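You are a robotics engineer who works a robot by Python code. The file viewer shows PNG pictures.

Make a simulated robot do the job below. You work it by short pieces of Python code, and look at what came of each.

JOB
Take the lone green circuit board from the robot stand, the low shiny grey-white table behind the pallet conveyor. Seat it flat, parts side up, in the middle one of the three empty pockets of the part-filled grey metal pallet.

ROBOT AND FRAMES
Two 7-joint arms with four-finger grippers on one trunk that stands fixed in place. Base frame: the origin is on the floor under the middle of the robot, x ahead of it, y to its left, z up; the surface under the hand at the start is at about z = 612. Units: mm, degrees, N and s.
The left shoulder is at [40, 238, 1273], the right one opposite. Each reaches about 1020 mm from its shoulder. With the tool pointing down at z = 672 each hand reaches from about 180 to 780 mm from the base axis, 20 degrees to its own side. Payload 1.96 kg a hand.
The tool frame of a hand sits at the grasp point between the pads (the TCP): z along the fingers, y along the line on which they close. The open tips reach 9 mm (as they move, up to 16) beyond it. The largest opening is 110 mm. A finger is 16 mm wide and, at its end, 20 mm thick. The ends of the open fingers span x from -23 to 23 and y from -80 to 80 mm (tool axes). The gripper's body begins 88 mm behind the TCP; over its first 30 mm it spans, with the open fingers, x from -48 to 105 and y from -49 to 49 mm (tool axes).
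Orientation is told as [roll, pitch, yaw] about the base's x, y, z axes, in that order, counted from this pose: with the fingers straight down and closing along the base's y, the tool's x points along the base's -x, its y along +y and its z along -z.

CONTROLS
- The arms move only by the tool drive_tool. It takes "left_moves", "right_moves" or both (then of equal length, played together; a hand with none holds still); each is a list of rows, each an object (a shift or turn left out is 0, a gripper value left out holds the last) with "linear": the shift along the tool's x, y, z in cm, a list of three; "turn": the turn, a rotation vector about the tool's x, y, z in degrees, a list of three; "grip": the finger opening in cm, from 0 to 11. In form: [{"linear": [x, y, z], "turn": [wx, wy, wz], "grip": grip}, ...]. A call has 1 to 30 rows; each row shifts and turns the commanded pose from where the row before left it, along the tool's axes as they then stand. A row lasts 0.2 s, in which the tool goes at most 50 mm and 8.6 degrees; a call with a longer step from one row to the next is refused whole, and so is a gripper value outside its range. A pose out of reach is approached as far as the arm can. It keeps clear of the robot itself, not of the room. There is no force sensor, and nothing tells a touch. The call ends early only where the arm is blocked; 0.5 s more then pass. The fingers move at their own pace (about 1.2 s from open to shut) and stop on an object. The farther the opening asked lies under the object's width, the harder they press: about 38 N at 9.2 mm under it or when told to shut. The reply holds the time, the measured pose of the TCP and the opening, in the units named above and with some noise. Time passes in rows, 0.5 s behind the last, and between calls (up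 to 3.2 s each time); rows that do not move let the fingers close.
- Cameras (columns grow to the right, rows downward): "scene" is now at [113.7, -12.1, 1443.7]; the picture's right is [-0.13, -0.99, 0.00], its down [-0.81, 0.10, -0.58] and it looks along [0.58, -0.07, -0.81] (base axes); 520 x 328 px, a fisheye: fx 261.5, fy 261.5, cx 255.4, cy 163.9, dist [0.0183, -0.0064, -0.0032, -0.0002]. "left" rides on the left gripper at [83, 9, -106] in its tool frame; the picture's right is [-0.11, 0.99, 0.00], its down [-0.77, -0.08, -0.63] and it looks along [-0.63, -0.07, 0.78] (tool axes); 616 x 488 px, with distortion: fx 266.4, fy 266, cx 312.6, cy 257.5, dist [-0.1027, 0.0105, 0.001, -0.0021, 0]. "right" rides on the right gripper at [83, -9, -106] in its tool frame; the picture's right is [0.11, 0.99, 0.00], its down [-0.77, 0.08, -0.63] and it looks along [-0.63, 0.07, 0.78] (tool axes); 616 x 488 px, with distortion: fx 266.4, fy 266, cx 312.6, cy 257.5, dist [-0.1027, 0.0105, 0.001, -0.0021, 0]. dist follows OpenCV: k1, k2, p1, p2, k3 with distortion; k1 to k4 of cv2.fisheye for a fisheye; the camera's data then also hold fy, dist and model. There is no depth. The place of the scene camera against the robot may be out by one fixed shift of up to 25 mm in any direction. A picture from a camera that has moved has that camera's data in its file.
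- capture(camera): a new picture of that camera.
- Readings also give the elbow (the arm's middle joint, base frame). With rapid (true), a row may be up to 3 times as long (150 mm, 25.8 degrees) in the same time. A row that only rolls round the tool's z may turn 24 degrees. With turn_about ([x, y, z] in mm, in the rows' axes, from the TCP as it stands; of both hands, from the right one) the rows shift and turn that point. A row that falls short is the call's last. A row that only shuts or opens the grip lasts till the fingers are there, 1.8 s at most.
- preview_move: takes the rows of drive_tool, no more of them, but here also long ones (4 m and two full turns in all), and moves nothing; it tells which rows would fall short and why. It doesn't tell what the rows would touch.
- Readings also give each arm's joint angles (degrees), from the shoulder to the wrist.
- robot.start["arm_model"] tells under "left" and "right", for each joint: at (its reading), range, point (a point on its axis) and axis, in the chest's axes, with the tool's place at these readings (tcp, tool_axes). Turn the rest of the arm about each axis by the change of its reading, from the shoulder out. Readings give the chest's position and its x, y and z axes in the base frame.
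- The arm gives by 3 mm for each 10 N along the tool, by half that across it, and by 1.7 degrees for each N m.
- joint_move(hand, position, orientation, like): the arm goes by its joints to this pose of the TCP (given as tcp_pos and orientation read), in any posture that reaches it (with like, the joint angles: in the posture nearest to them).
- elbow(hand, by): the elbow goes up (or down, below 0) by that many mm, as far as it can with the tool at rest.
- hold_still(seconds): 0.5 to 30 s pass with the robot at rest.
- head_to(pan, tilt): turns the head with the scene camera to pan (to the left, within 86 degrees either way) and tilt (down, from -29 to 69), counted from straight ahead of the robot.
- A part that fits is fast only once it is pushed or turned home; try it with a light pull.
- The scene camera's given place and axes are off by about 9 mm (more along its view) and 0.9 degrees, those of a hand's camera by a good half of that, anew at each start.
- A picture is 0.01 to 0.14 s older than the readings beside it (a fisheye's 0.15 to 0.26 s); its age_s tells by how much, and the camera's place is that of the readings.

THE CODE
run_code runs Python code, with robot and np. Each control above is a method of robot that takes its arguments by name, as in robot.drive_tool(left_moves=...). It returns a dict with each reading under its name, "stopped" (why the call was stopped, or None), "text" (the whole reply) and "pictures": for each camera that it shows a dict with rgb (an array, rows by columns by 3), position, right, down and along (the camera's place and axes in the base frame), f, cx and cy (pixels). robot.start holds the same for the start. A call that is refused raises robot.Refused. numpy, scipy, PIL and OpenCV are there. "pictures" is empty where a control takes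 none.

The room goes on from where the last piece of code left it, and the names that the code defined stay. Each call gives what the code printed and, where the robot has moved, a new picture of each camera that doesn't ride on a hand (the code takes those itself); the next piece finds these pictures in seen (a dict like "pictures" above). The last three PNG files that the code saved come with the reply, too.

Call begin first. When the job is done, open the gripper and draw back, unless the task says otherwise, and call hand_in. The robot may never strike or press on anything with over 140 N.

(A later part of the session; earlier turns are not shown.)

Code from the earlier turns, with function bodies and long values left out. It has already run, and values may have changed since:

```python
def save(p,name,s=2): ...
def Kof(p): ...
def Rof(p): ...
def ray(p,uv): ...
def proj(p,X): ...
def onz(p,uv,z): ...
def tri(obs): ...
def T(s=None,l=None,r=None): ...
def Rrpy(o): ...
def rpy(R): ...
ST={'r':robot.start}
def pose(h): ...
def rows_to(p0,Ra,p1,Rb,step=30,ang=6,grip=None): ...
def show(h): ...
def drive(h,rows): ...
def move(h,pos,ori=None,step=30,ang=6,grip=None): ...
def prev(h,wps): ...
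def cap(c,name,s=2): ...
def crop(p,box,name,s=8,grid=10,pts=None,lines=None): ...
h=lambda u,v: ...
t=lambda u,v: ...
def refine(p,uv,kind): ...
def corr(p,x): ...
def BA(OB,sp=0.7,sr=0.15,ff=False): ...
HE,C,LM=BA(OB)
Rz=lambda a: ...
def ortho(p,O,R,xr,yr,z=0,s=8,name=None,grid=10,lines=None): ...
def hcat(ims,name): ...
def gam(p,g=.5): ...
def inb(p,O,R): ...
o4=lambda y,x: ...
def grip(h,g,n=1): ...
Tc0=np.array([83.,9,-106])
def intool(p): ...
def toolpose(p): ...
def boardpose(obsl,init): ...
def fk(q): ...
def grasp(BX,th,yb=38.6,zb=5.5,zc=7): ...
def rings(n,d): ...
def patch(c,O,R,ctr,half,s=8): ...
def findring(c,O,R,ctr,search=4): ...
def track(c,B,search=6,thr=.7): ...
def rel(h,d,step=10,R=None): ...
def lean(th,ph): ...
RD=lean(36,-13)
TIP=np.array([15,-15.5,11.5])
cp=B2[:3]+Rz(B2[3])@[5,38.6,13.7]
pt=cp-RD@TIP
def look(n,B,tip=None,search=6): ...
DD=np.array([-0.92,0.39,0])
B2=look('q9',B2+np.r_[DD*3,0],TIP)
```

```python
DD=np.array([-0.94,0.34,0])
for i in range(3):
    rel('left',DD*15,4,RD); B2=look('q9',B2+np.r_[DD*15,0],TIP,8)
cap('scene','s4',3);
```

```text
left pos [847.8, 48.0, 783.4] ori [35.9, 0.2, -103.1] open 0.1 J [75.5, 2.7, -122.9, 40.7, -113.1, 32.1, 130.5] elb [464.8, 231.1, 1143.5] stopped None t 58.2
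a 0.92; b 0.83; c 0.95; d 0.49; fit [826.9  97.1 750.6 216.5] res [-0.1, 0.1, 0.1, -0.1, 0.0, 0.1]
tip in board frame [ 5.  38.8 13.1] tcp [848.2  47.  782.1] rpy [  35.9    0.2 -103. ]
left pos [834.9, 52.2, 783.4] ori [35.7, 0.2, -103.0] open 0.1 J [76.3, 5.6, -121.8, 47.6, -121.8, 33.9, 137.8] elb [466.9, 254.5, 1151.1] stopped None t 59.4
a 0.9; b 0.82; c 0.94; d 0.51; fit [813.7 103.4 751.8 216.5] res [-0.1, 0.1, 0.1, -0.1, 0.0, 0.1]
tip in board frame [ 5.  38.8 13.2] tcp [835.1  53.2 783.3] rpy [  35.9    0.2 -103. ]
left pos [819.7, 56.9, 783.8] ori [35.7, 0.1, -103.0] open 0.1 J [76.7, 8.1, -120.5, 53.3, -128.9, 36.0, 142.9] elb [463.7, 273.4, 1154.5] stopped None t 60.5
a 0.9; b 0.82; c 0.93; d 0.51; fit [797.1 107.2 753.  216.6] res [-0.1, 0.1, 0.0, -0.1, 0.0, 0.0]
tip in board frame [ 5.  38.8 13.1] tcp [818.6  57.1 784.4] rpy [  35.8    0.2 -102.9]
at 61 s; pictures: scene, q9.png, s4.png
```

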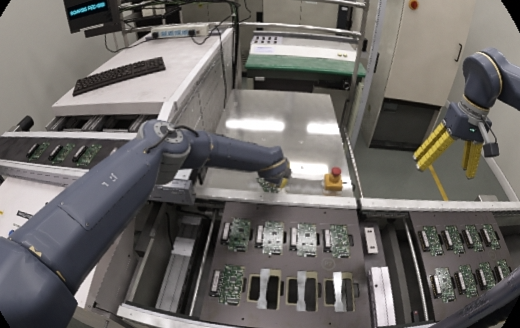

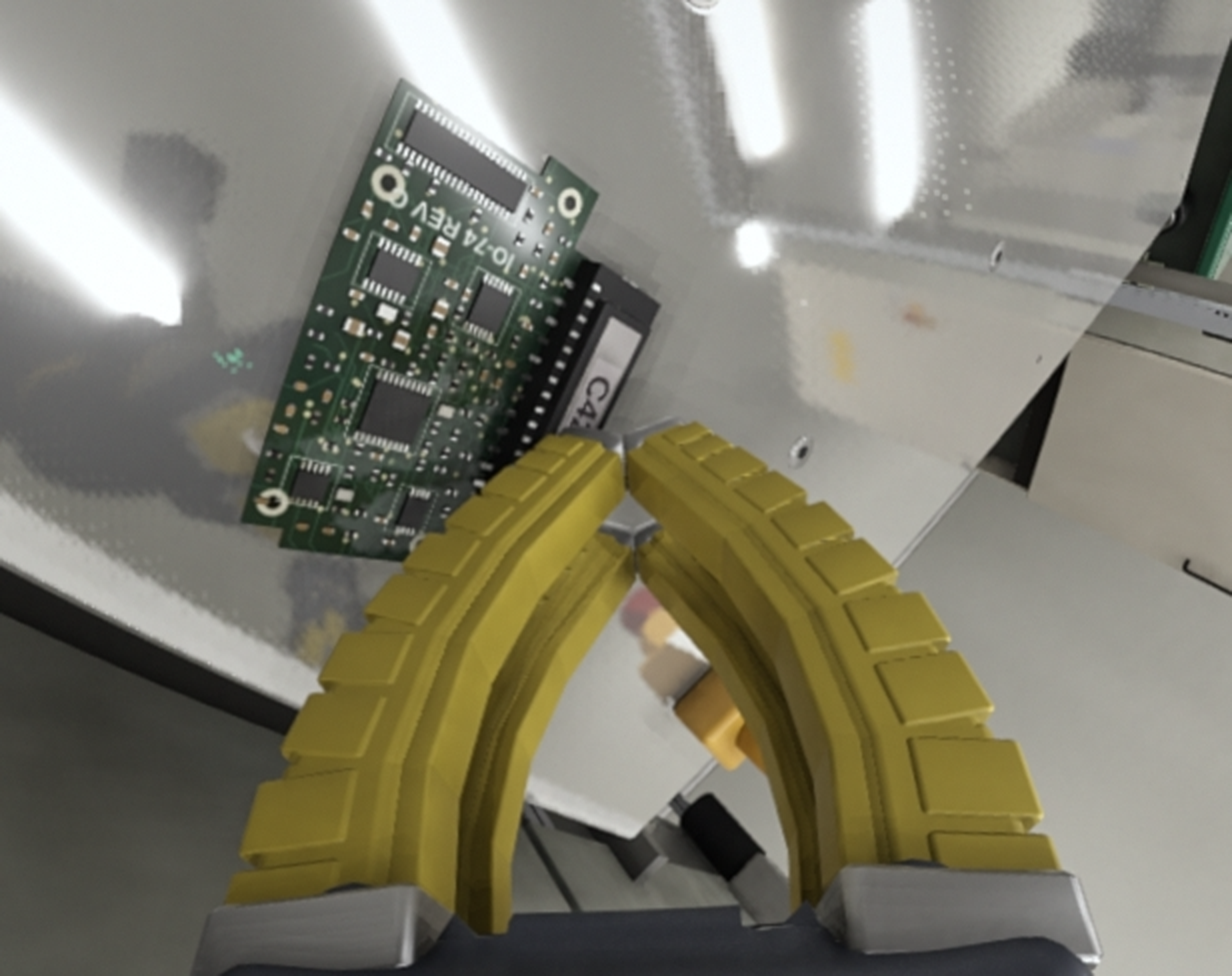

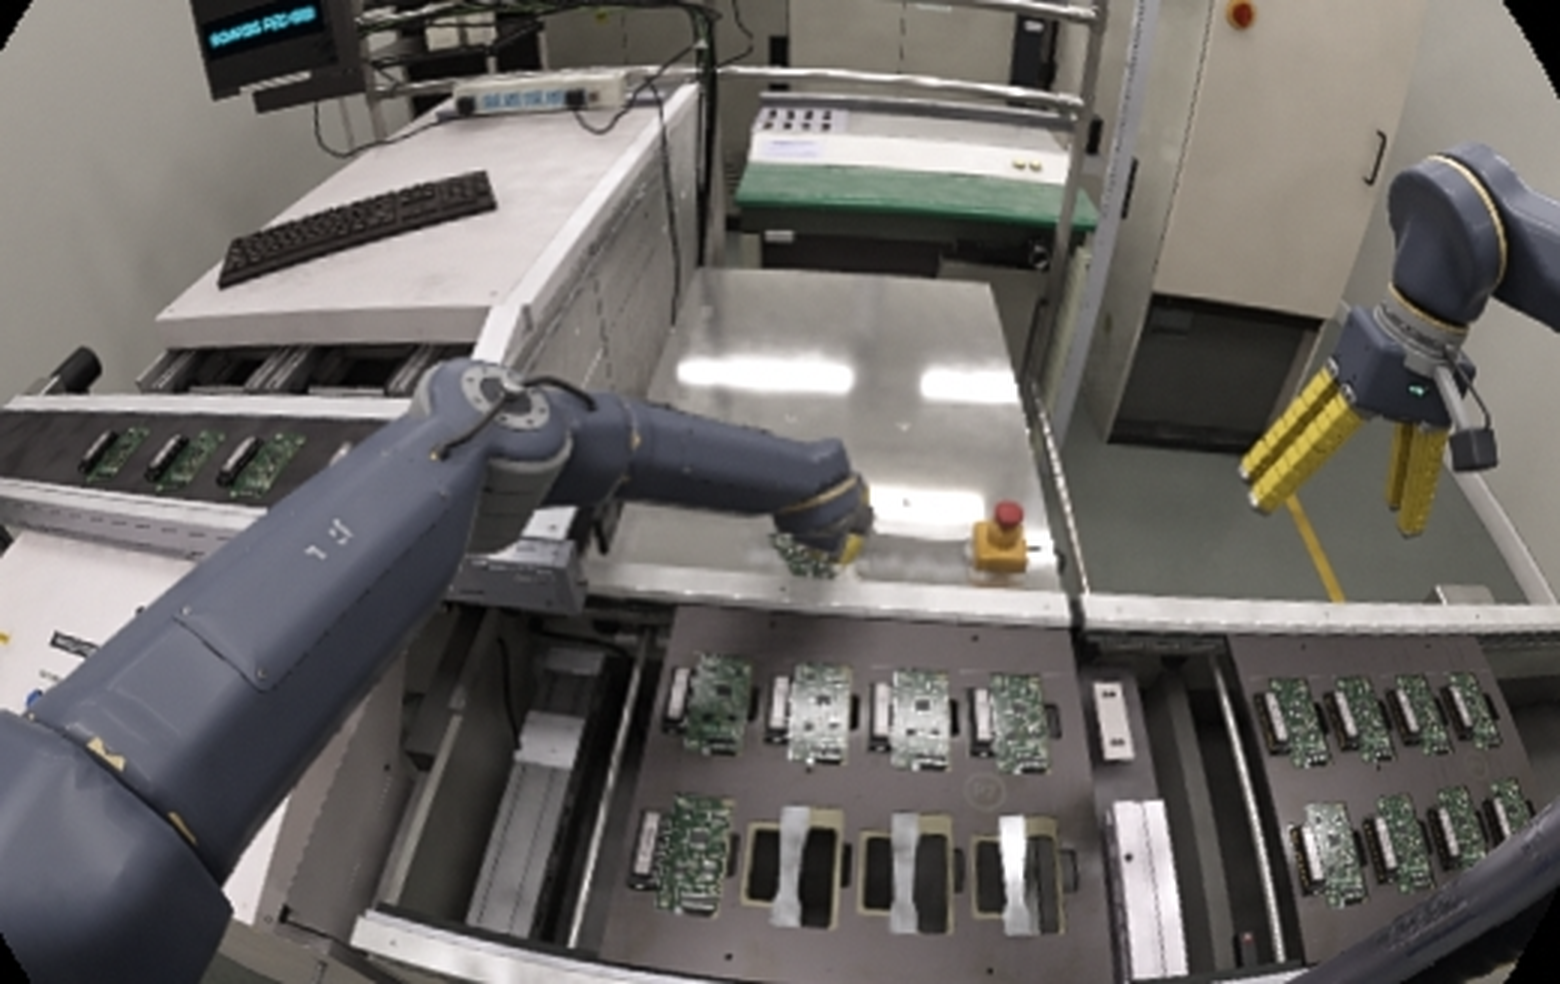

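```python
rel('left',[0,0,12],6,RD); B2=look('q9',B2,TIP)
r=robot.elbow(hand='left',by=40); ST['r']=r; show('left')
RD=lean(22,-13); cp=B2[:3]+Rz(B2[3])@[5,38.6,13.2]; pt=cp-RD@TIP
print(pt,np.linalg.norm(pt-228*RD[:,2]-[40,238,1273]))
move('left',pt+[0,0,10],RD,step=10,ang=4); B2=look('q9',B2,TIP)
print(fk(ST['r']['left_joint angles'])[2])
```

```text
left pos [819.1, 58.7, 794.6] ori [35.7, 0.1, -103.0] open 0.1 J [77.8, 8.8, -120.3, 55.1, -129.3, 37.1, 143.1] elb [468.8, 278.8, 1163.6] stopped None t 61.4
a 0.83; b 0.81; c 0.95; d 0.93; fit [798.7 107.1 752.9 216.6] res [-0.1, 0.1, 0.1, -0.1, 0.0, 0.1, -0.0, -0.1]
tip in board frame [ 4.1 38.4 24.3] tcp [820.6  57.8 795.6] rpy [  35.8    0.1 -102.9]
left pos [819.0, 58.4, 794.4] ori [35.7, 0.1, -103.0] open 0.1 J [84.4, 3.1, -140.8, 55.2, -117.2, 25.2, 156.9] elb [477.5, 242.5, 1204.7] stopped None t 62.5
[824.1  56.2 782.6] 771.7052830400628
left pos [824.0, 56.8, 792.8] ori [21.9, -0.1, -102.8] open 0.1 J [78.9, 0.1, -128.1, 35.9, -87.1, 45.4, 105.4] elb [469.7, 211.6, 1170.2] stopped None t 63.8
a 0.92; b 0.83; c 0.95; d 0.95; fit [798.5 106.8 752.1 216.5] res [-0.2, 0.1, 0.1, -0.2, 0.0, 0.1, 0.0, 0.0]
tip in board frame [ 5.  39.6 24.4] tcp [824.5  55.2 793. ] rpy [  22.    -0.2 -102.8]
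[[  40.   161.1 1273. ]
 [  40.   238.3 1273. ]
 [ 170.3  238.5 1247.5]
 [ 470.4  213.  1167.8]
 [ 572.3  183.6 1124.1]
 [ 741.9   76.2 1004.7]
 [ 761.9   71.6  953.7]]
at 64 s; pictures: scene, q9.png
```

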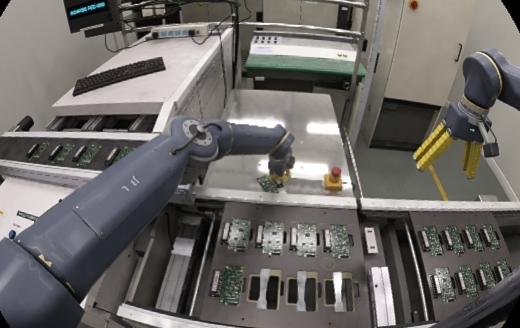

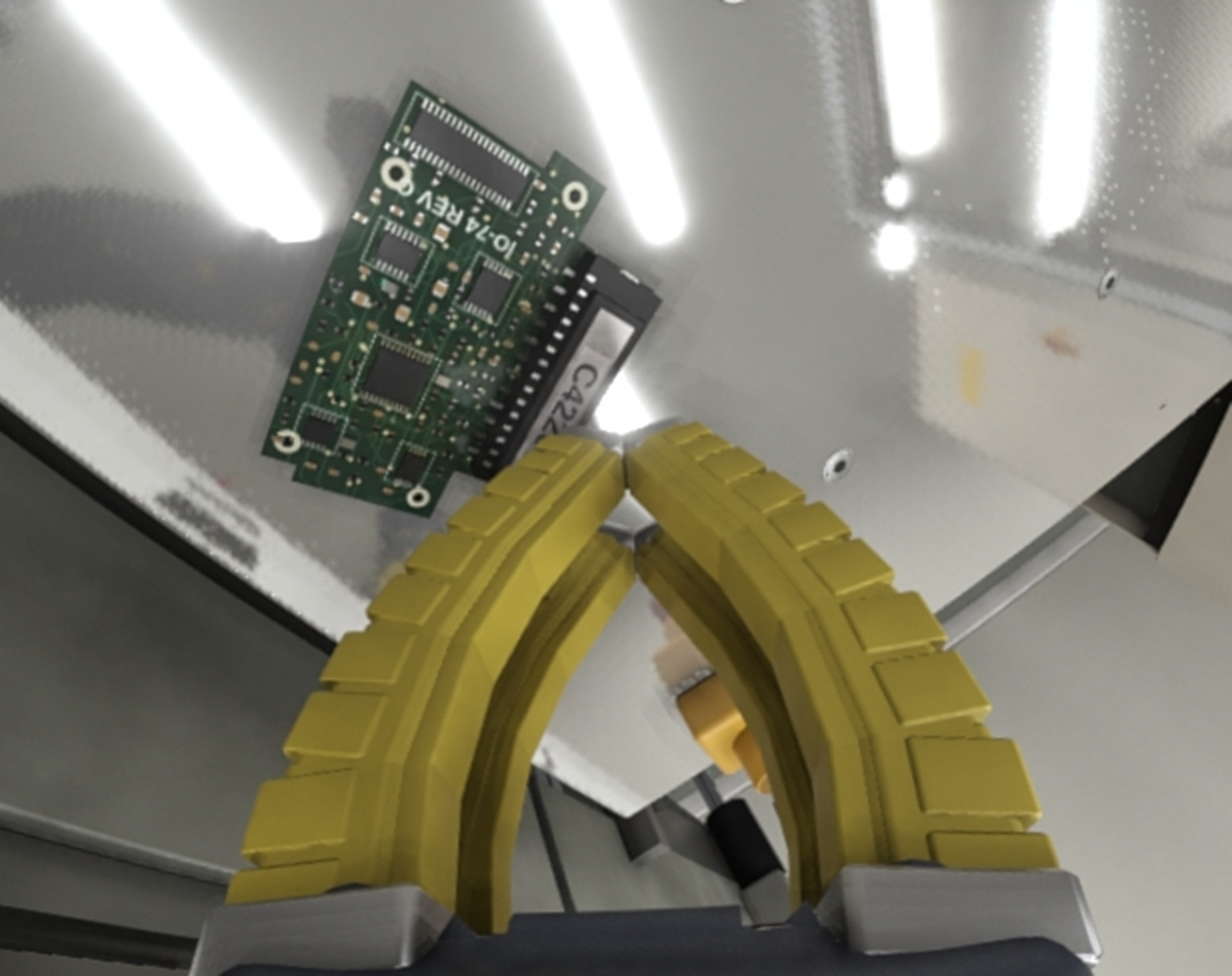

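```python
rel('left',[0,0,-9.5],5,RD); B2=look('q9',B2,TIP)
rel('left',[0,0,-1.5],5,RD); B2=look('q9',B2,TIP)
rel('left',[0,0,-1.3],5,RD); B2=look('q9',B2,TIP)
DD=np.array([-0.88,0.47,0])
rel('left',DD*6,3,RD); B2=look('q9',B2+np.r_[DD*3,0],TIP)
```

```text
left pos [824.3, 55.8, 783.9] ori [21.9, -0.1, -102.8] open 0.1 J [76.8, -0.3, -124.9, 33.4, -90.1, 46.3, 104.0] elb [466.8, 206.1, 1150.3] stopped None t 64.6
a 0.92; b 0.83; c 0.94; d 0.95; fit [797.6 106.6 751.9 216.4] res [-0.1, 0.1, 0.1, -0.2, -0.0, 0.1, 0.0, -0.0]
tip in board frame [ 5.  40.2 14.1] tcp [823.9  54.4 782.5] rpy [  22.    -0.  -102.9]
left pos [824.8, 56.5, 781.7] ori [21.9, -0.1, -102.8] open 0.1 J [76.6, -0.4, -124.9, 33.1, -90.0, 46.3, 103.8] elb [465.8, 208.1, 1151.8] stopped None t 65.1
a 0.91; b 0.83; c 0.93; d 0.94; fit [797.9 107.1 752.6 216.5] res [-0.1, 0.1, 0.1, -0.1, -0.0, 0.2, 0.0, -0.1]
tip in board frame [ 4.5 40.1 13. ] tcp [824.6  55.4 782.2] rpy [  22.1   -0.1 -102.8]
left pos [824.9, 56.4, 781.4] ori [21.9, -0.1, -102.8] open 0.1 J [76.6, -0.4, -124.8, 33.0, -90.0, 46.3, 103.7] elb [465.8, 208.1, 1151.8] stopped None t 65.3
a 0.91; b 0.83; c 0.93; d 0.94; fit [797.9 107.  752.4 216.5] res [-0.1, 0.1, 0.1, -0.1, -0.0, 0.2, 0.0, -0.1]
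tip in board frame [ 4.5 40.1 12.9] tcp [824.6  55.3 781.9] rpy [  22.1   -0.1 -102.8]
left pos [820.4, 58.4, 781.4] ori [22.1, 0.1, -102.8] open 0.1 J [77.6, 0.9, -125.9, 36.9, -91.3, 45.1, 107.3] elb [466.3, 219.6, 1159.5] stopped None t 66.2
a 0.91; b 0.84; c 0.94; d 0.95; fit [793.4 109.4 752.1 216.4] res [-0.1, 0.1, 0.0, -0.1, -0.0, 0.1, 0.1, -0.1]
tip in board frame [ 4.5 40.1 12.7] tcp [820.   57.6 781.3] rpy [  22.    -0.  -102.8]
at 66 s; pictures: scene, q9.png
```

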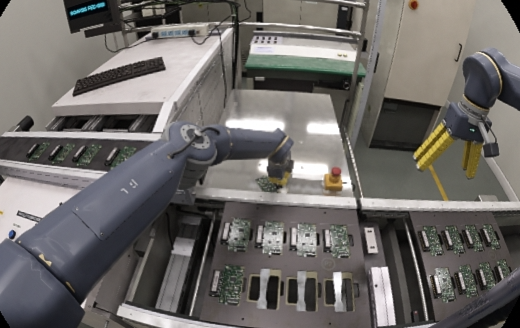

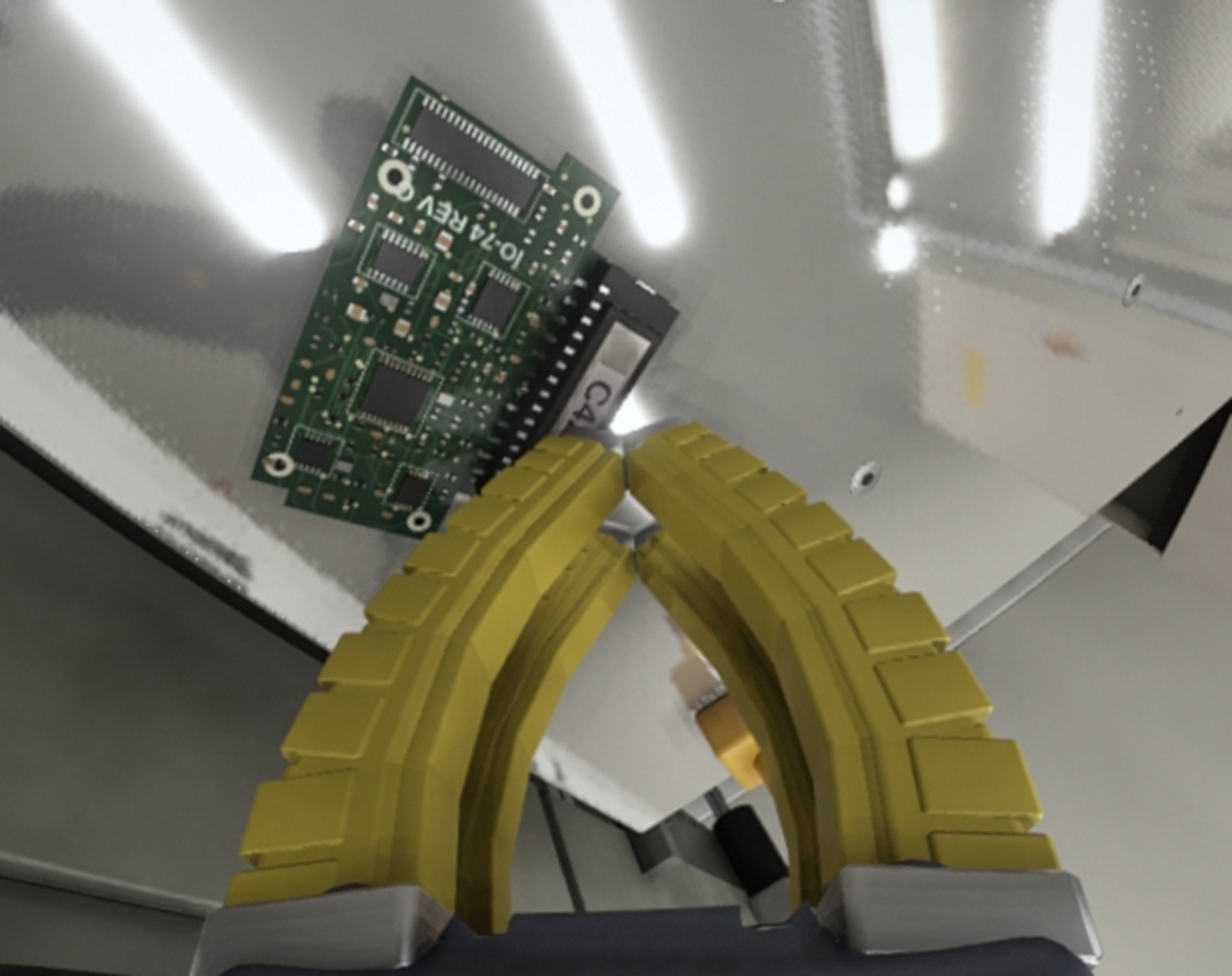

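```python
for i in range(3):
    rel('left',DD*14,4,RD); B2=look('q9',B2+np.r_[DD*14,0],TIP,8)
rel('left',[0,0,8],4,RD); rel('left',[5,0,45],15,RD); B2=look('q10',B2,TIP)
for th in [6,8,10,12,14]:
    p,R=grasp(B2,th); w=p-228*R[:,2]; print(th,p,w,np.linalg.norm(w-[40,238,1273]),'cam',p+R@Tc0)
```

```text
left pos [807.3, 65.2, 780.3] ori [22.1, 0.0, -102.7] open 0.1 J [79.5, 3.3, -127.8, 43.8, -94.0, 43.1, 113.9] elb [475.7, 237.4, 1174.3] stopped None t 67.3
a 0.92; b 0.84; c 0.94; d 0.94; fit [779.3 116.3 751.6 216.4] res [-0.1, 0.1, 0.1, -0.2, -0.0, 0.1, 0.1, -0.0]
tip in board frame [ 4.5 40.1 12.7] tcp [806.   64.5 780.8] rpy [  22.1    0.  -102.8]
left pos [793.6, 73.0, 780.7] ori [22.0, 0.1, -102.8] open 0.1 J [79.8, 6.3, -125.0, 49.8, -101.9, 44.1, 119.3] elb [469.0, 261.2, 1175.9] stopped None t 68.4
a 0.91; b 0.84; c 0.93; d 0.93; fit [767.6 124.2 752.8 216.5] res [-0.2, 0.1, 0.1, -0.1, -0.0, 0.1, 0.1, -0.0]
tip in board frame [ 4.5 40.1 12.7] tcp [794.3  72.3 782. ] rpy [  22.1    0.1 -102.7]
left pos [783.0, 78.3, 781.2] ori [22.1, 0.1, -102.7] open 0.1 J [80.9, 8.1, -126.1, 54.6, -104.6, 43.1, 123.9] elb [472.7, 271.0, 1186.3] stopped None t 69.5
a 0.92; b 0.83; c 0.92; d 0.93; fit [757.2 130.  751.5 216.4] res [-0.2, 0.1, 0.1, -0.2, -0.0, 0.1, 0.1, 0.0]
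tip in board frame [ 4.5 40.1 12.7] tcp [783.8  78.1 780.6] rpy [  22.1    0.1 -102.8]
left pos [782.4, 79.5, 787.8] ori [22.0, 0.0, -102.9] open 0.1 J [81.7, 8.4, -126.1, 55.5, -104.7, 43.6, 124.2] elb [473.2, 274.5, 1188.6] stopped None t 70.3
left pos [786.2, 78.8, 833.1] ori [22.1, 0.0, -102.8] open 0.1 J [86.1, 9.9, -125.7, 60.0, -104.5, 46.4, 124.3] elb [478.6, 290.4, 1226.7] stopped None t 71.5
a 0.94; b 0.86; c 0.95; d 0.95; fit [755.8 129.8 752.3 216.3] res [-0.1, 0.1, 0.1, -0.1, 0.0, 0.1, 0.0, 0.0]
tip in board frame [ 0.6 43.  65. ] tcp [787.3  78.  833.7] rpy [  22.1    0.1 -102.9]
6 [792.3  91.1 766.3] [778.2 110.4 993.1] 799.7608885605523 cam [744.2 171.9 863.1]
8 [792.1  91.4 766.8] [773.4 117.  992.6] 794.4143754611986 cam [742.  174.9 860.2]
10 [792.   91.7 767.3] [768.5 123.6 991.8] 789.233546027588 cam [739.9 177.7 857.3]
12 [791.8  91.9 767.8] [763.7 130.1 990.8] 784.2280571568214 cam [737.9 180.4 854.2]
14 [791.5  92.2 768.2] [758.9 136.7 989.4] 779.407442827358 cam [735.9 183.1 851. ]
at 71 s; pictures: scene, q9.png, q10.png
```

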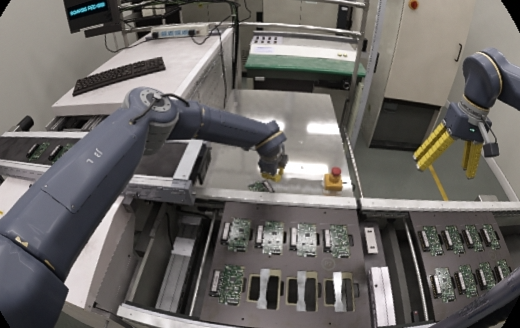

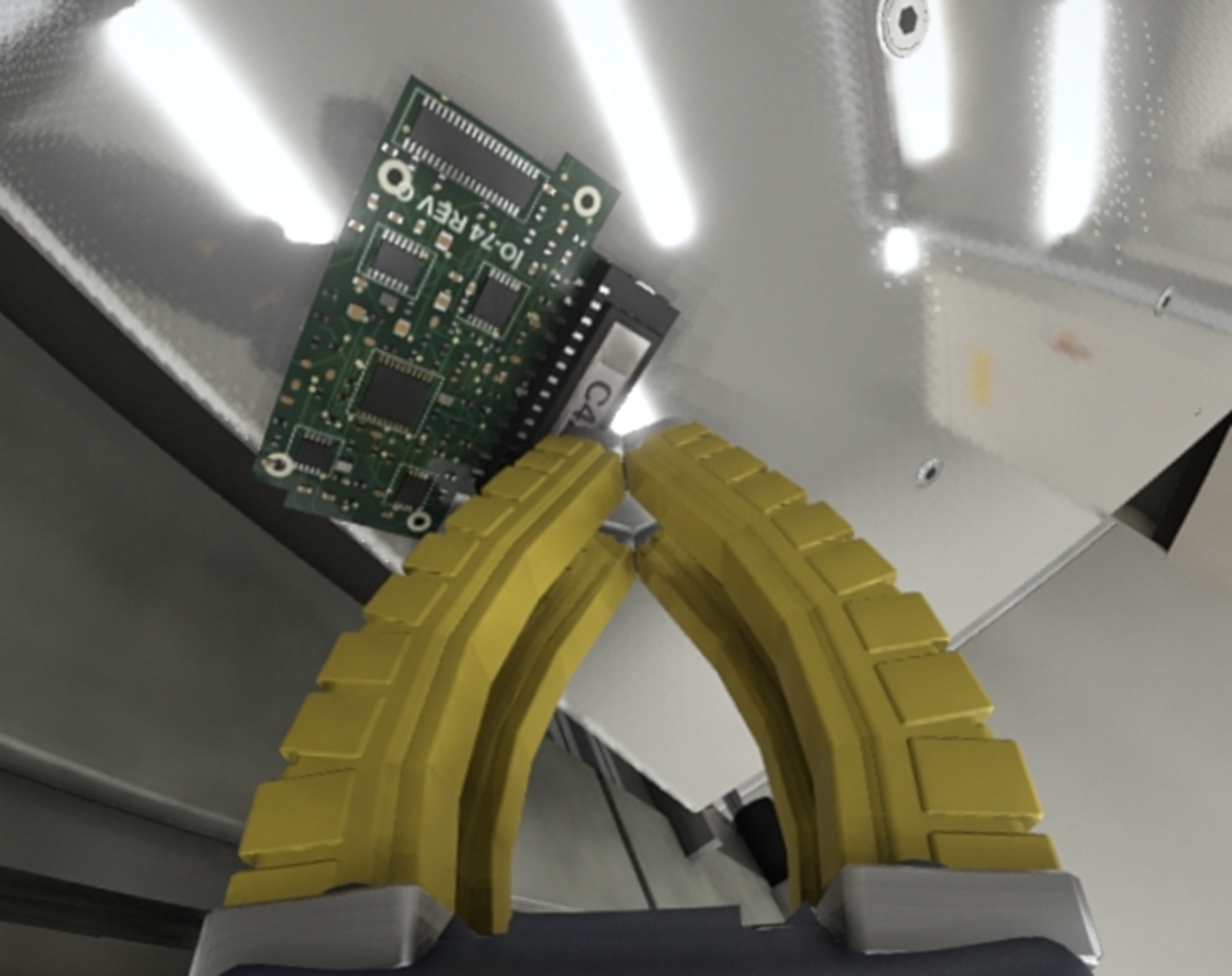

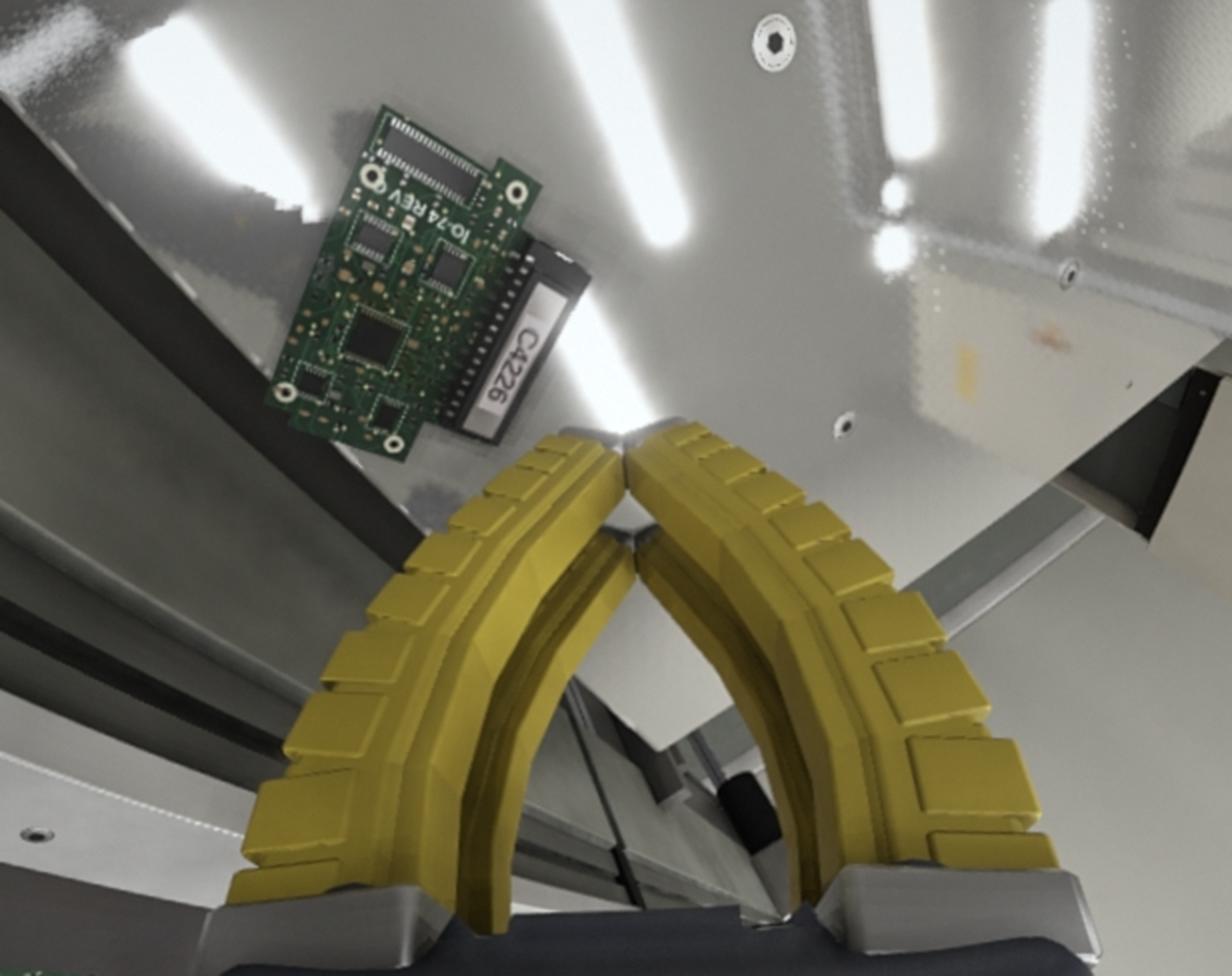

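```python
B2[:3]=[756.3,129.9,752.0]
pg,Rg=grasp(B2,14)
move('left',pg+[0,0,60],Rg,step=15,ang=5,grip=7.8)
r=robot.elbow(hand='left',by=25); ST['r']=r; show('left')
move('left',pg+[0,0,22],Rg,step=12)
print(fk(ST['r']['left_joint angles'])[2])
PAD=np.array([15,0,12.])
B2=look('q11',B2,PAD); cap('scene','s4',3);
```

```text
left pos [792.7, 93.1, 828.7] ori [-0.2, -14.1, -53.6] open 78.1 J [79.9, 8.5, -114.2, 40.4, -86.5, 62.2, 137.3] elb [473.7, 275.7, 1183.2] stopped None t 74.0
left pos [792.5, 92.6, 828.4] ori [-0.1, -14.1, -53.7] open 78.1 J [84.1, 6.0, -129.9, 40.6, -67.4, 55.6, 135.5] elb [477.0, 258.2, 1204.2] stopped None t 74.9
left pos [792.7, 93.1, 789.3] ori [-0.1, -14.0, -53.7] open 78.1 J [78.5, 4.0, -126.6, 32.9, -69.5, 56.9, 131.5] elb [471.7, 240.3, 1166.1] stopped None t 76.2
[[  40.   161.1 1273. ]
 [  40.   238.3 1273. ]
 [ 169.8  247.6 1246.6]
 [ 470.5  242.7 1165.3]
 [ 576.2  224.8 1124.4]
 [ 759.8  136.9 1009.8]
 [ 767.4  126.1  956.4]]
a 0.93; b 0.84; c 0.91; d 0.92; fit [755.1 129.6 751.3 216.4] res [-0.1, -0.1, 0.1, 0.1, -0.1, 0.0, 0.1, -0.0]
tip in board frame [-7.6 40.3 21.9] tcp [792.   92.3 788.5] rpy [ -0.1 -14.1 -53.7]
at 76 s; pictures: scene, q11.png, s4.png
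```

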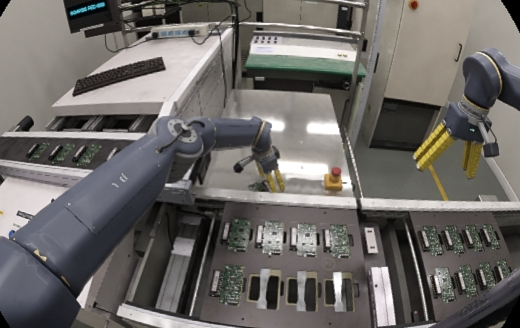

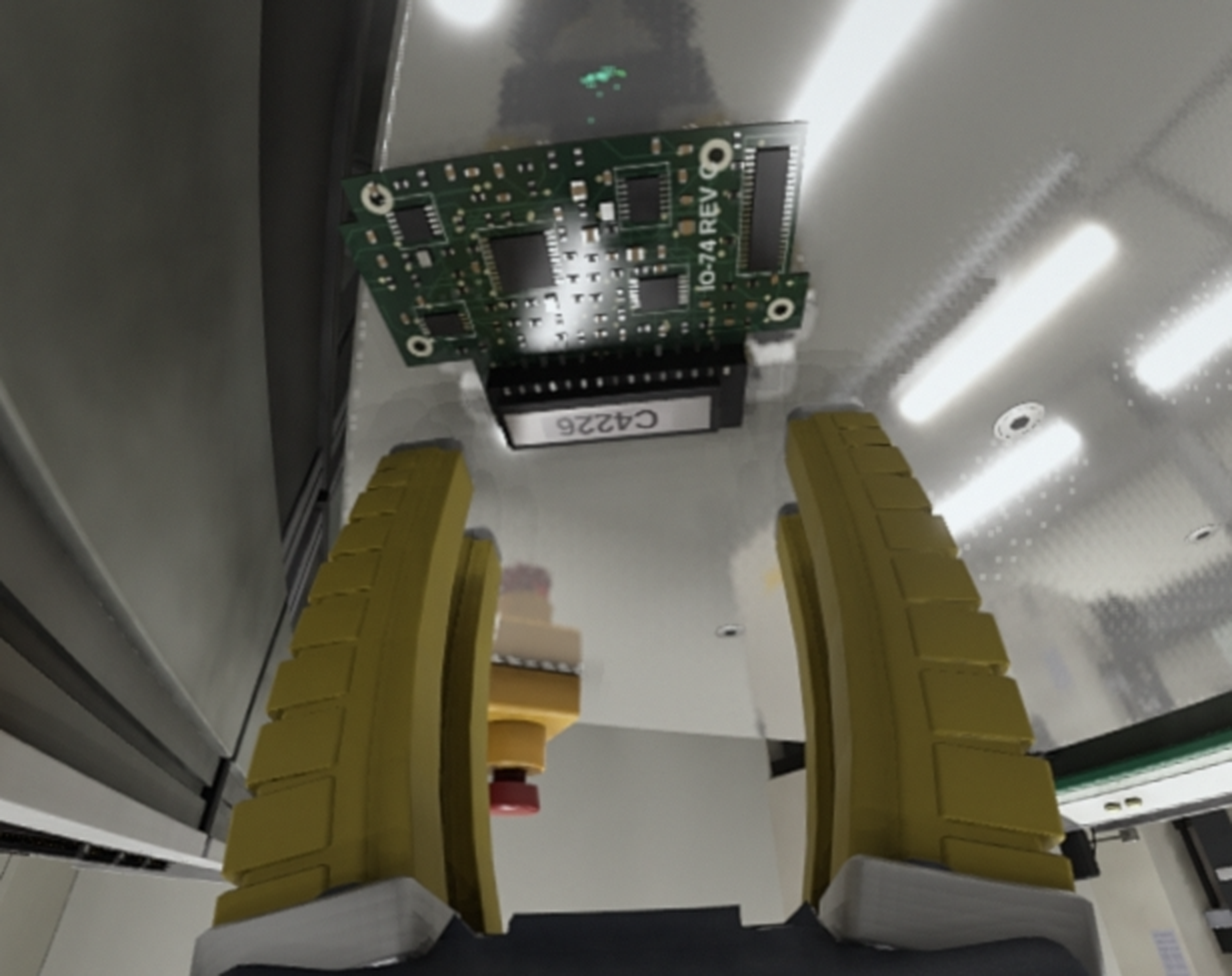

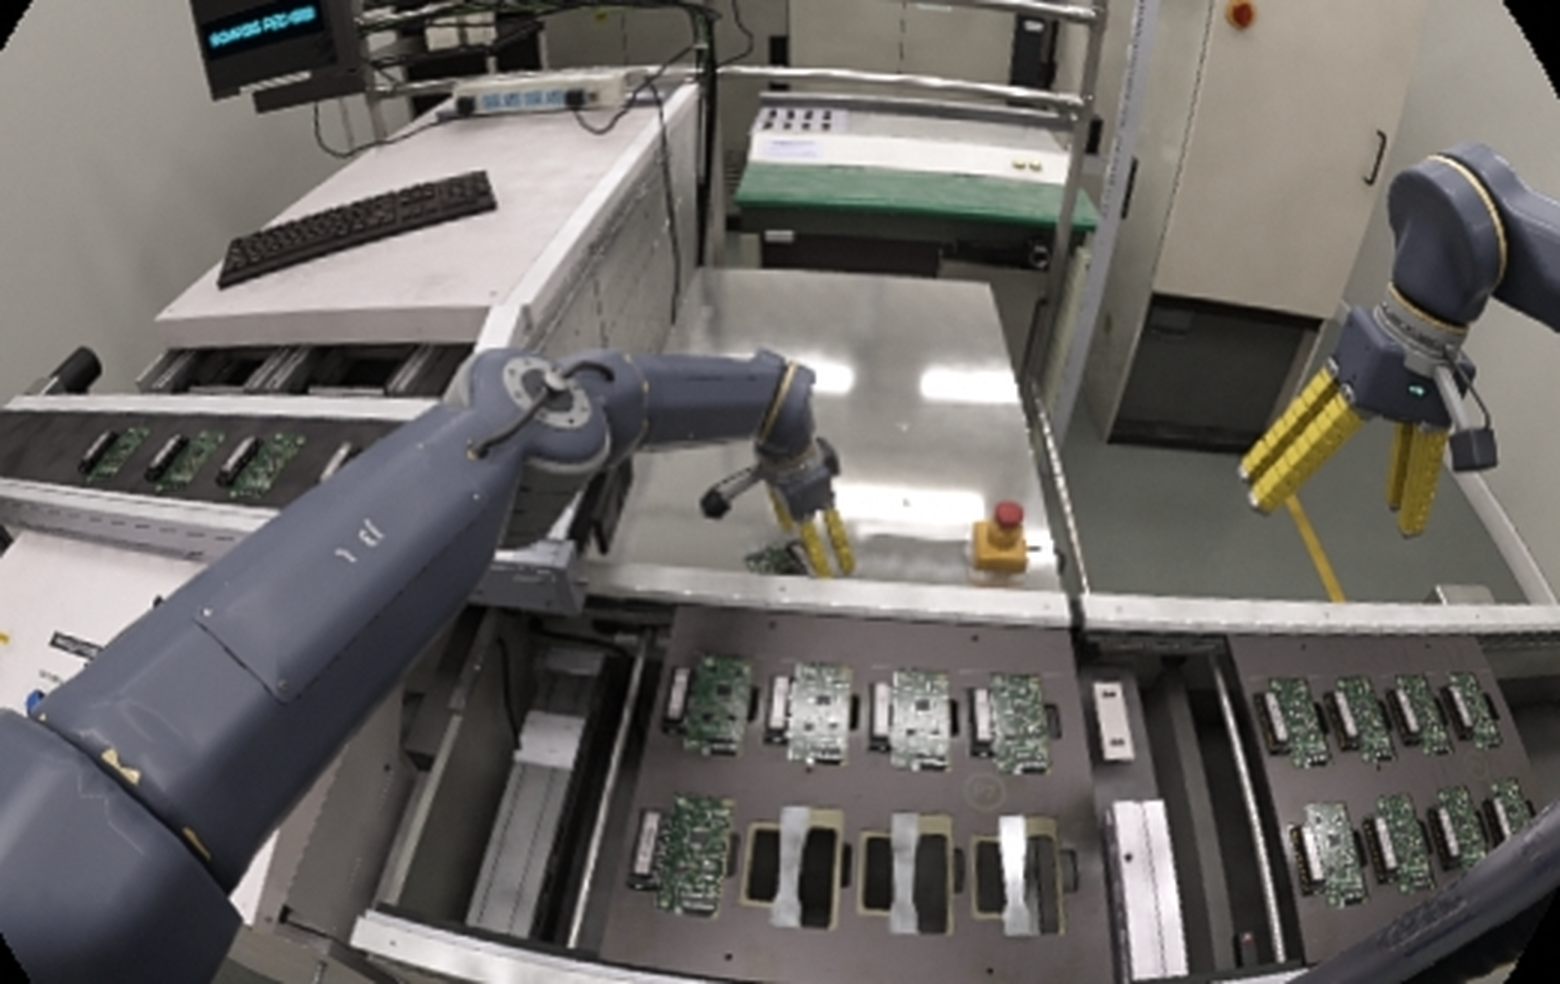

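```python
Rb=Rz(216.4)
rel('left',Rb@[1.1,-1.2,-15],5,Rg); B2=look('q12',B2,PAD)
for i in range(4):
    rel('left',[0,0,-1.5],5,Rg); B2=look('q13',B2,PAD)
```

```text
left pos [790.6, 92.7, 773.4] ori [-0.1, -14.0, -53.7] open 78.1 J [76.6, 3.1, -126.1, 30.0, -69.2, 57.0, 129.8] elb [467.1, 235.3, 1151.0] stopped None t 77.4
a 0.92; b 0.83; c 0.91; d 0.91; fit [755.3 129.6 752.2 216.4] res [-0.0, -0.0, 0.0, 0.0, -0.1, -0.0, 0.1, 0.0]
tip in board frame [-6.3 39.5  7. ] tcp [790.8  92.2 774.5] rpy [ -0.  -14.  -53.7]
left pos [791.7, 93.0, 772.7] ori [-0.1, -14.0, -53.7] open 78.1 J [76.5, 3.0, -126.1, 29.7, -69.2, 57.0, 129.6] elb [462.7, 234.0, 1150.0] stopped None t 77.8
a 0.92; b 0.81; c 0.91; d 0.93; fit [754.7 129.7 752.9 216.5] res [-0.0, -0.0, 0.1, 0.1, -0.2, 0.0, 0.2, -0.1]
tip in board frame [-6.5 39.2  5.8] tcp [790.2  92.6 774. ] rpy [ -0.1 -14.1 -53.6]
left pos [790.9, 93.2, 771.7] ori [-0.1, -14.0, -53.7] open 78.1 J [76.2, 2.8, -126.0, 29.0, -69.1, 57.1, 129.1] elb [467.2, 232.1, 1150.6] stopped None t 78.5
a 0.93; b 0.8; c 0.92; d 0.93; fit [754.2 129.7 752.6 216.4] res [-0.1, -0.1, 0.1, 0.1, -0.2, 0.0, 0.2, -0.1]
tip in board frame [-6.7 39.4  4.3] tcp [789.9  92.7 772.2] rpy [ -0.1 -14.1 -53.7]
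left pos [789.9, 92.2, 770.2] ori [-0.1, -14.0, -53.7] open 78.1 J [76.0, 2.7, -125.9, 28.6, -69.1, 57.2, 128.9] elb [466.2, 232.4, 1149.0] stopped None t 79.0
a 0.93; b 0.8; c 0.92; d 0.92; fit [755.9 130.1 753.2 216.4] res [-0.0, -0.0, 0.0, 0.1, -0.1, -0.1, 0.1, 0.0]
tip in board frame [-6.3 39.5  2.7] tcp [791.3  92.7 771.2] rpy [ -0.1 -14.  -53.8]
left pos [790.8, 92.3, 768.5] ori [-0.1, -14.0, -53.7] open 78.1 J [75.8, 2.6, -125.9, 28.4, -69.1, 57.2, 128.8] elb [465.7, 229.9, 1145.5] stopped None t 79.4
a 0.91; b 0.8; c 0.92; d 0.92; fit [755.4 130.  753.4 216.4] res [-0.0, -0.0, 0.0, 0.0, -0.1, -0.0, 0.2, -0.0]
tip in board frame [-6.2 39.5  1.5] tcp [790.7  92.5 770.2] rpy [ -0.1 -14.  -53.7]
at 79 s; pictures: scene, q12.png, q13.png
```

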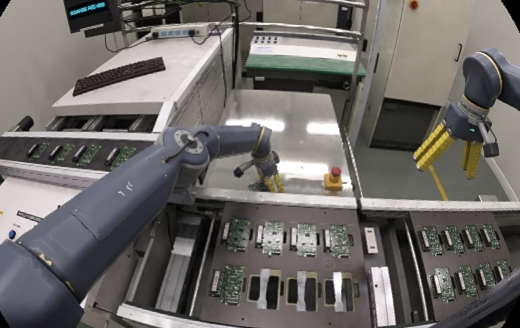

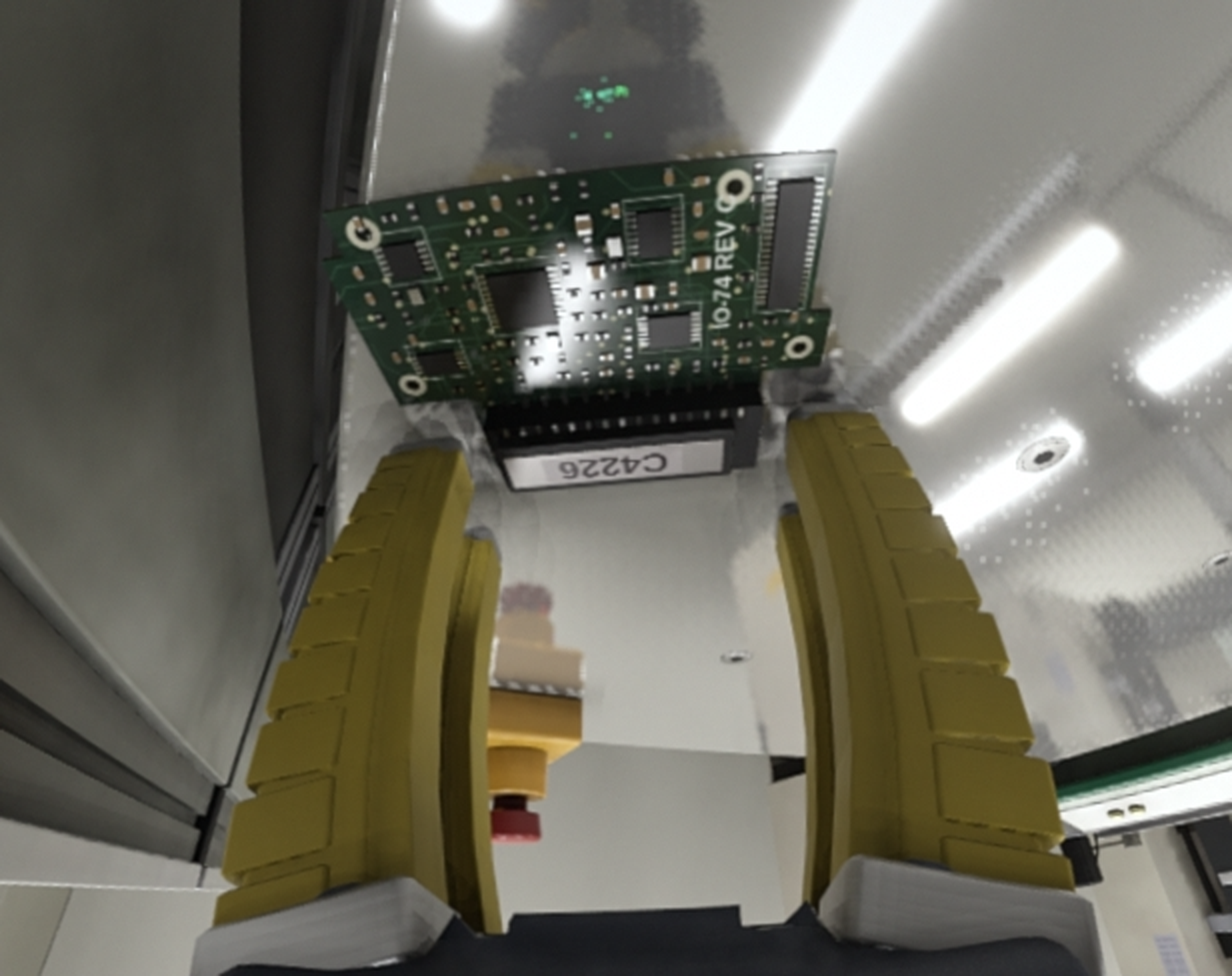

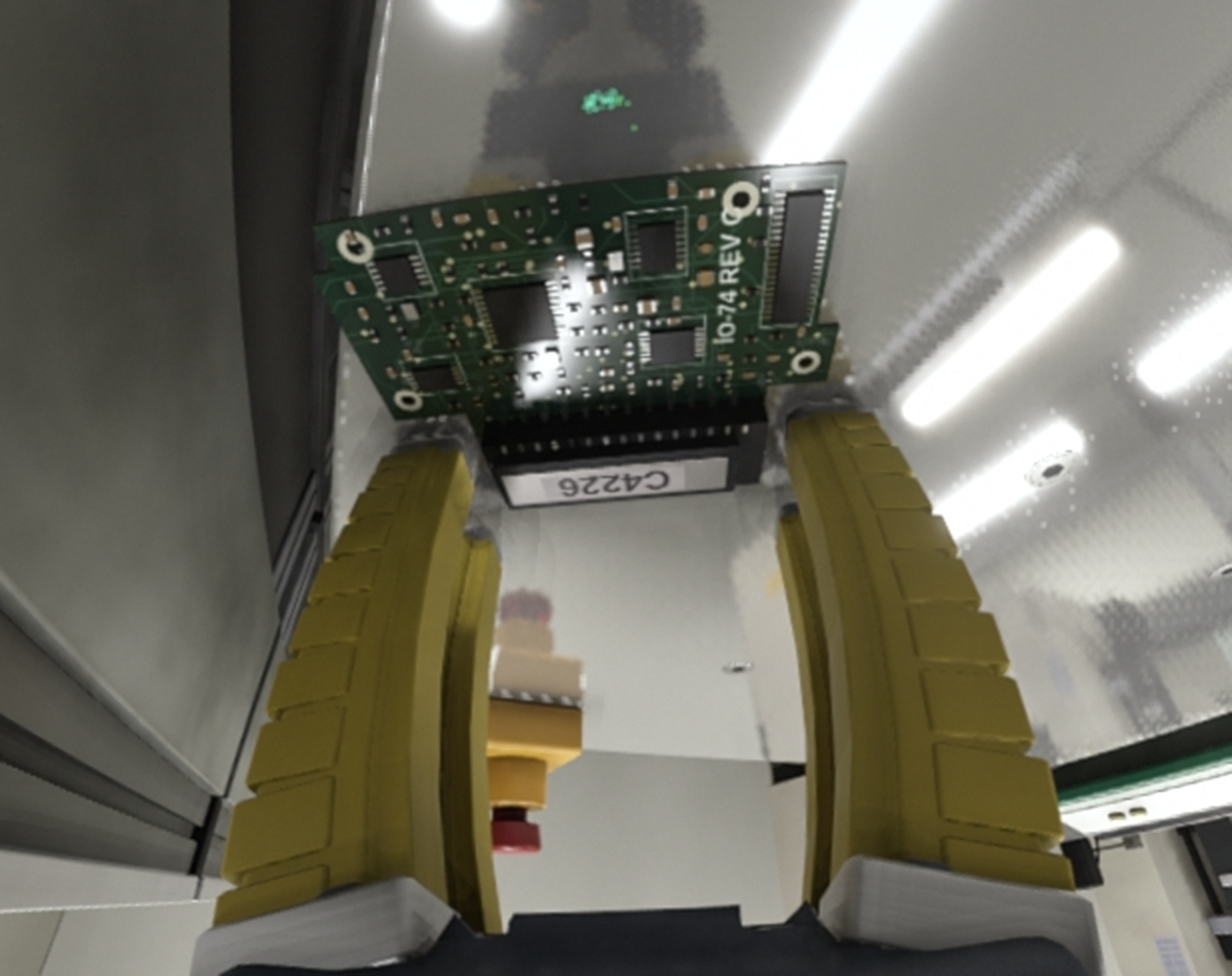

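```python
def look2(n,B,tip,search=6):
    p=cap('left',n); c=corr(p,HE); B=track(c,B,search); t_,R=toolpose(p); v=Rz(B[3]).T@(t_+R@tip-B[:3]); print('tip',v); return B,v
z0=1.5
for i in range(3):
    rel('left',[0,0,-1.2],5,Rg); robot.hold_still(seconds=0.5); B2,v=look2('q14',B2,PAD)
    if z0-v[2]<0.7: break
    z0=v[2]
```

```text
left pos [791.2, 93.3, 768.7] ori [-0.1, -13.9, -53.8] open 78.3 J [75.6, 2.3, -125.9, 27.7, -69.1, 57.4, 128.5] elb [466.3, 228.0, 1144.1] stopped None t 79.9
a 0.93; b 0.79; c 0.92; d 0.93; fit [755.3 130.  753.4 216.4] res [-0.0, -0.0, 0.0, 0.1, -0.1, -0.0, 0.1, -0.0]
tip [-6.7 40.   0.9]
at 80 s; pictures: scene, q14.png
```

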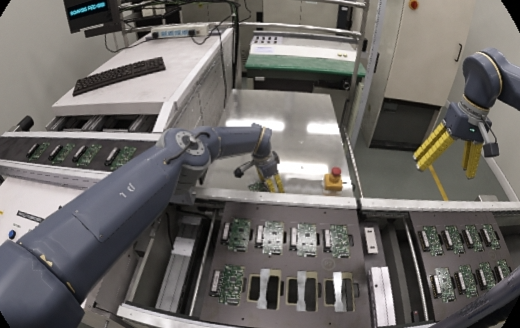

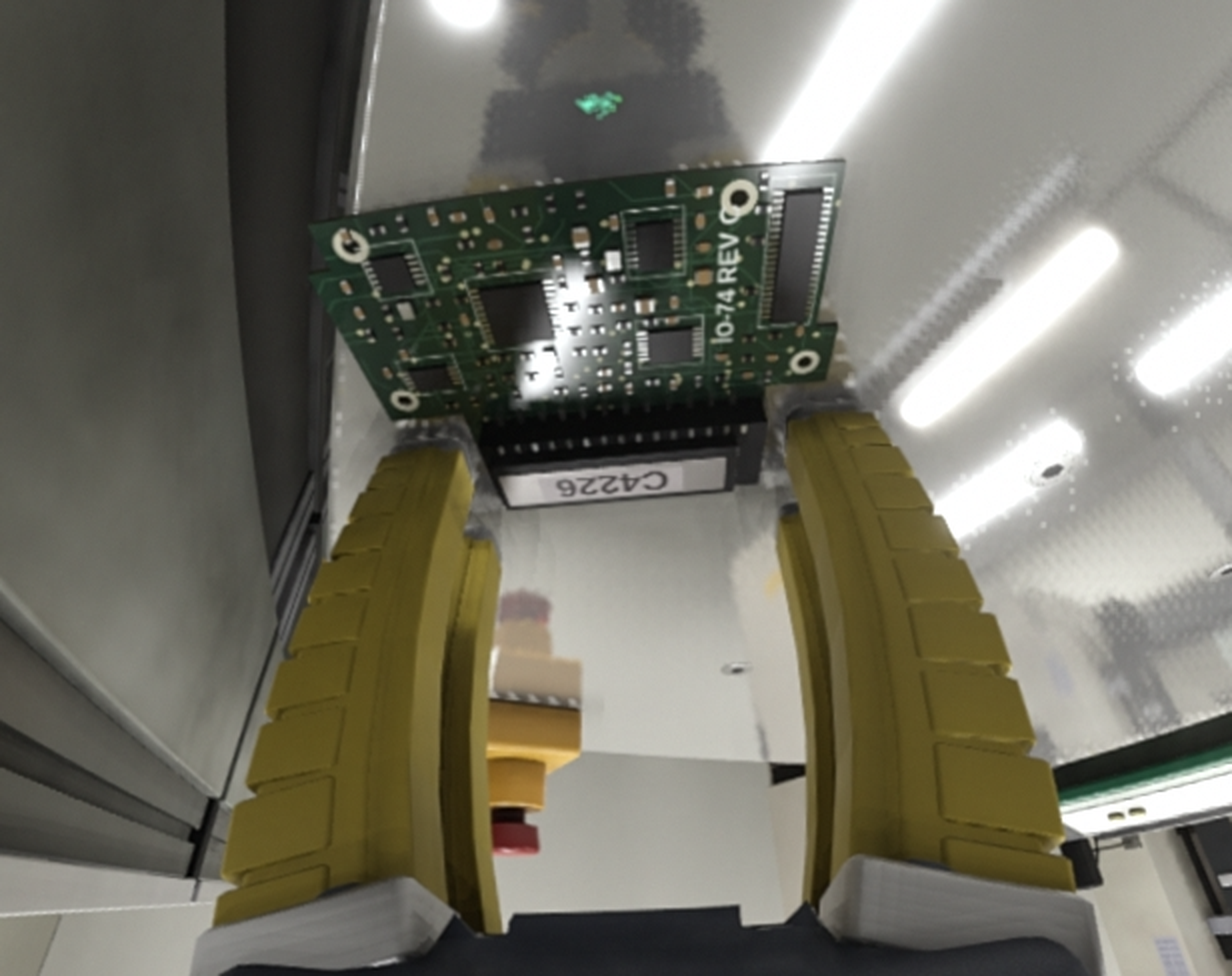

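```python
rel('left',Rb@[0,-0.6,2.9],5,Rg); robot.hold_still(seconds=0.5); B2,v=look2('q14',B2,PAD)
grip('left',7.0); B2,v=look2('q15',B2,PAD)
grip('left',5.9); r=robot.hold_still(seconds=0.5); ST['r']=r; show('left'); B2,v=look2('q16',B2,PAD)
```

```text
left pos [790.4, 92.9, 771.0] ori [-0.2, -14.0, -53.9] open 78.1 J [76.1, 2.8, -126.0, 29.0, -69.2, 57.1, 129.2] elb [463.9, 233.9, 1149.4] stopped None t 80.9
a 0.94; b 0.81; c 0.92; d 0.93; fit [755.  129.4 751.8 216.3] res [-0.1, -0.0, 0.0, 0.1, -0.1, -0.0, 0.2, -0.0]
tip [-6.5 39.1  3. ]
left pos [790.4, 93.2, 770.9] ori [-0.2, -14.0, -53.8] open 70.7 J [76.1, 2.8, -125.9, 29.0, -69.2, 57.1, 129.2] elb [466.6, 232.3, 1148.0] stopped None t 82.2
a 0.93; b 0.81; c 0.92; d 0.92; fit [754.9 129.5 751.8 216.3] res [-0.1, 0.0, 0.0, 0.0, -0.2, -0.0, 0.2, -0.0]
tip [-6.5 39.1  3. ]
left pos [791.2, 92.9, 772.1] ori [-0.2, -14.0, -53.7] open 64.7 J [76.1, 2.8, -125.9, 28.9, -69.1, 57.3, 129.0] elb [465.8, 237.1, 1149.0] stopped None t 82.8
left pos [791.0, 92.7, 772.0] ori [-0.3, -14.0, -53.7] open 64.7 J [76.1, 2.8, -125.9, 28.9, -69.1, 57.3, 128.9] elb [465.8, 237.1, 1149.0] stopped None t 83.3
a 0.93; b 0.8; c 0.92; d 0.91; fit [755.6 129.7 752.9 216.7] res [-0.3, -0.0, 0.2, -0.1, -0.0, -0.1, 0.1, 0.2]
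tip [-6.  39.1  3.8]
at 83 s; pictures: scene, q14.png, q15.png, q16.png
```

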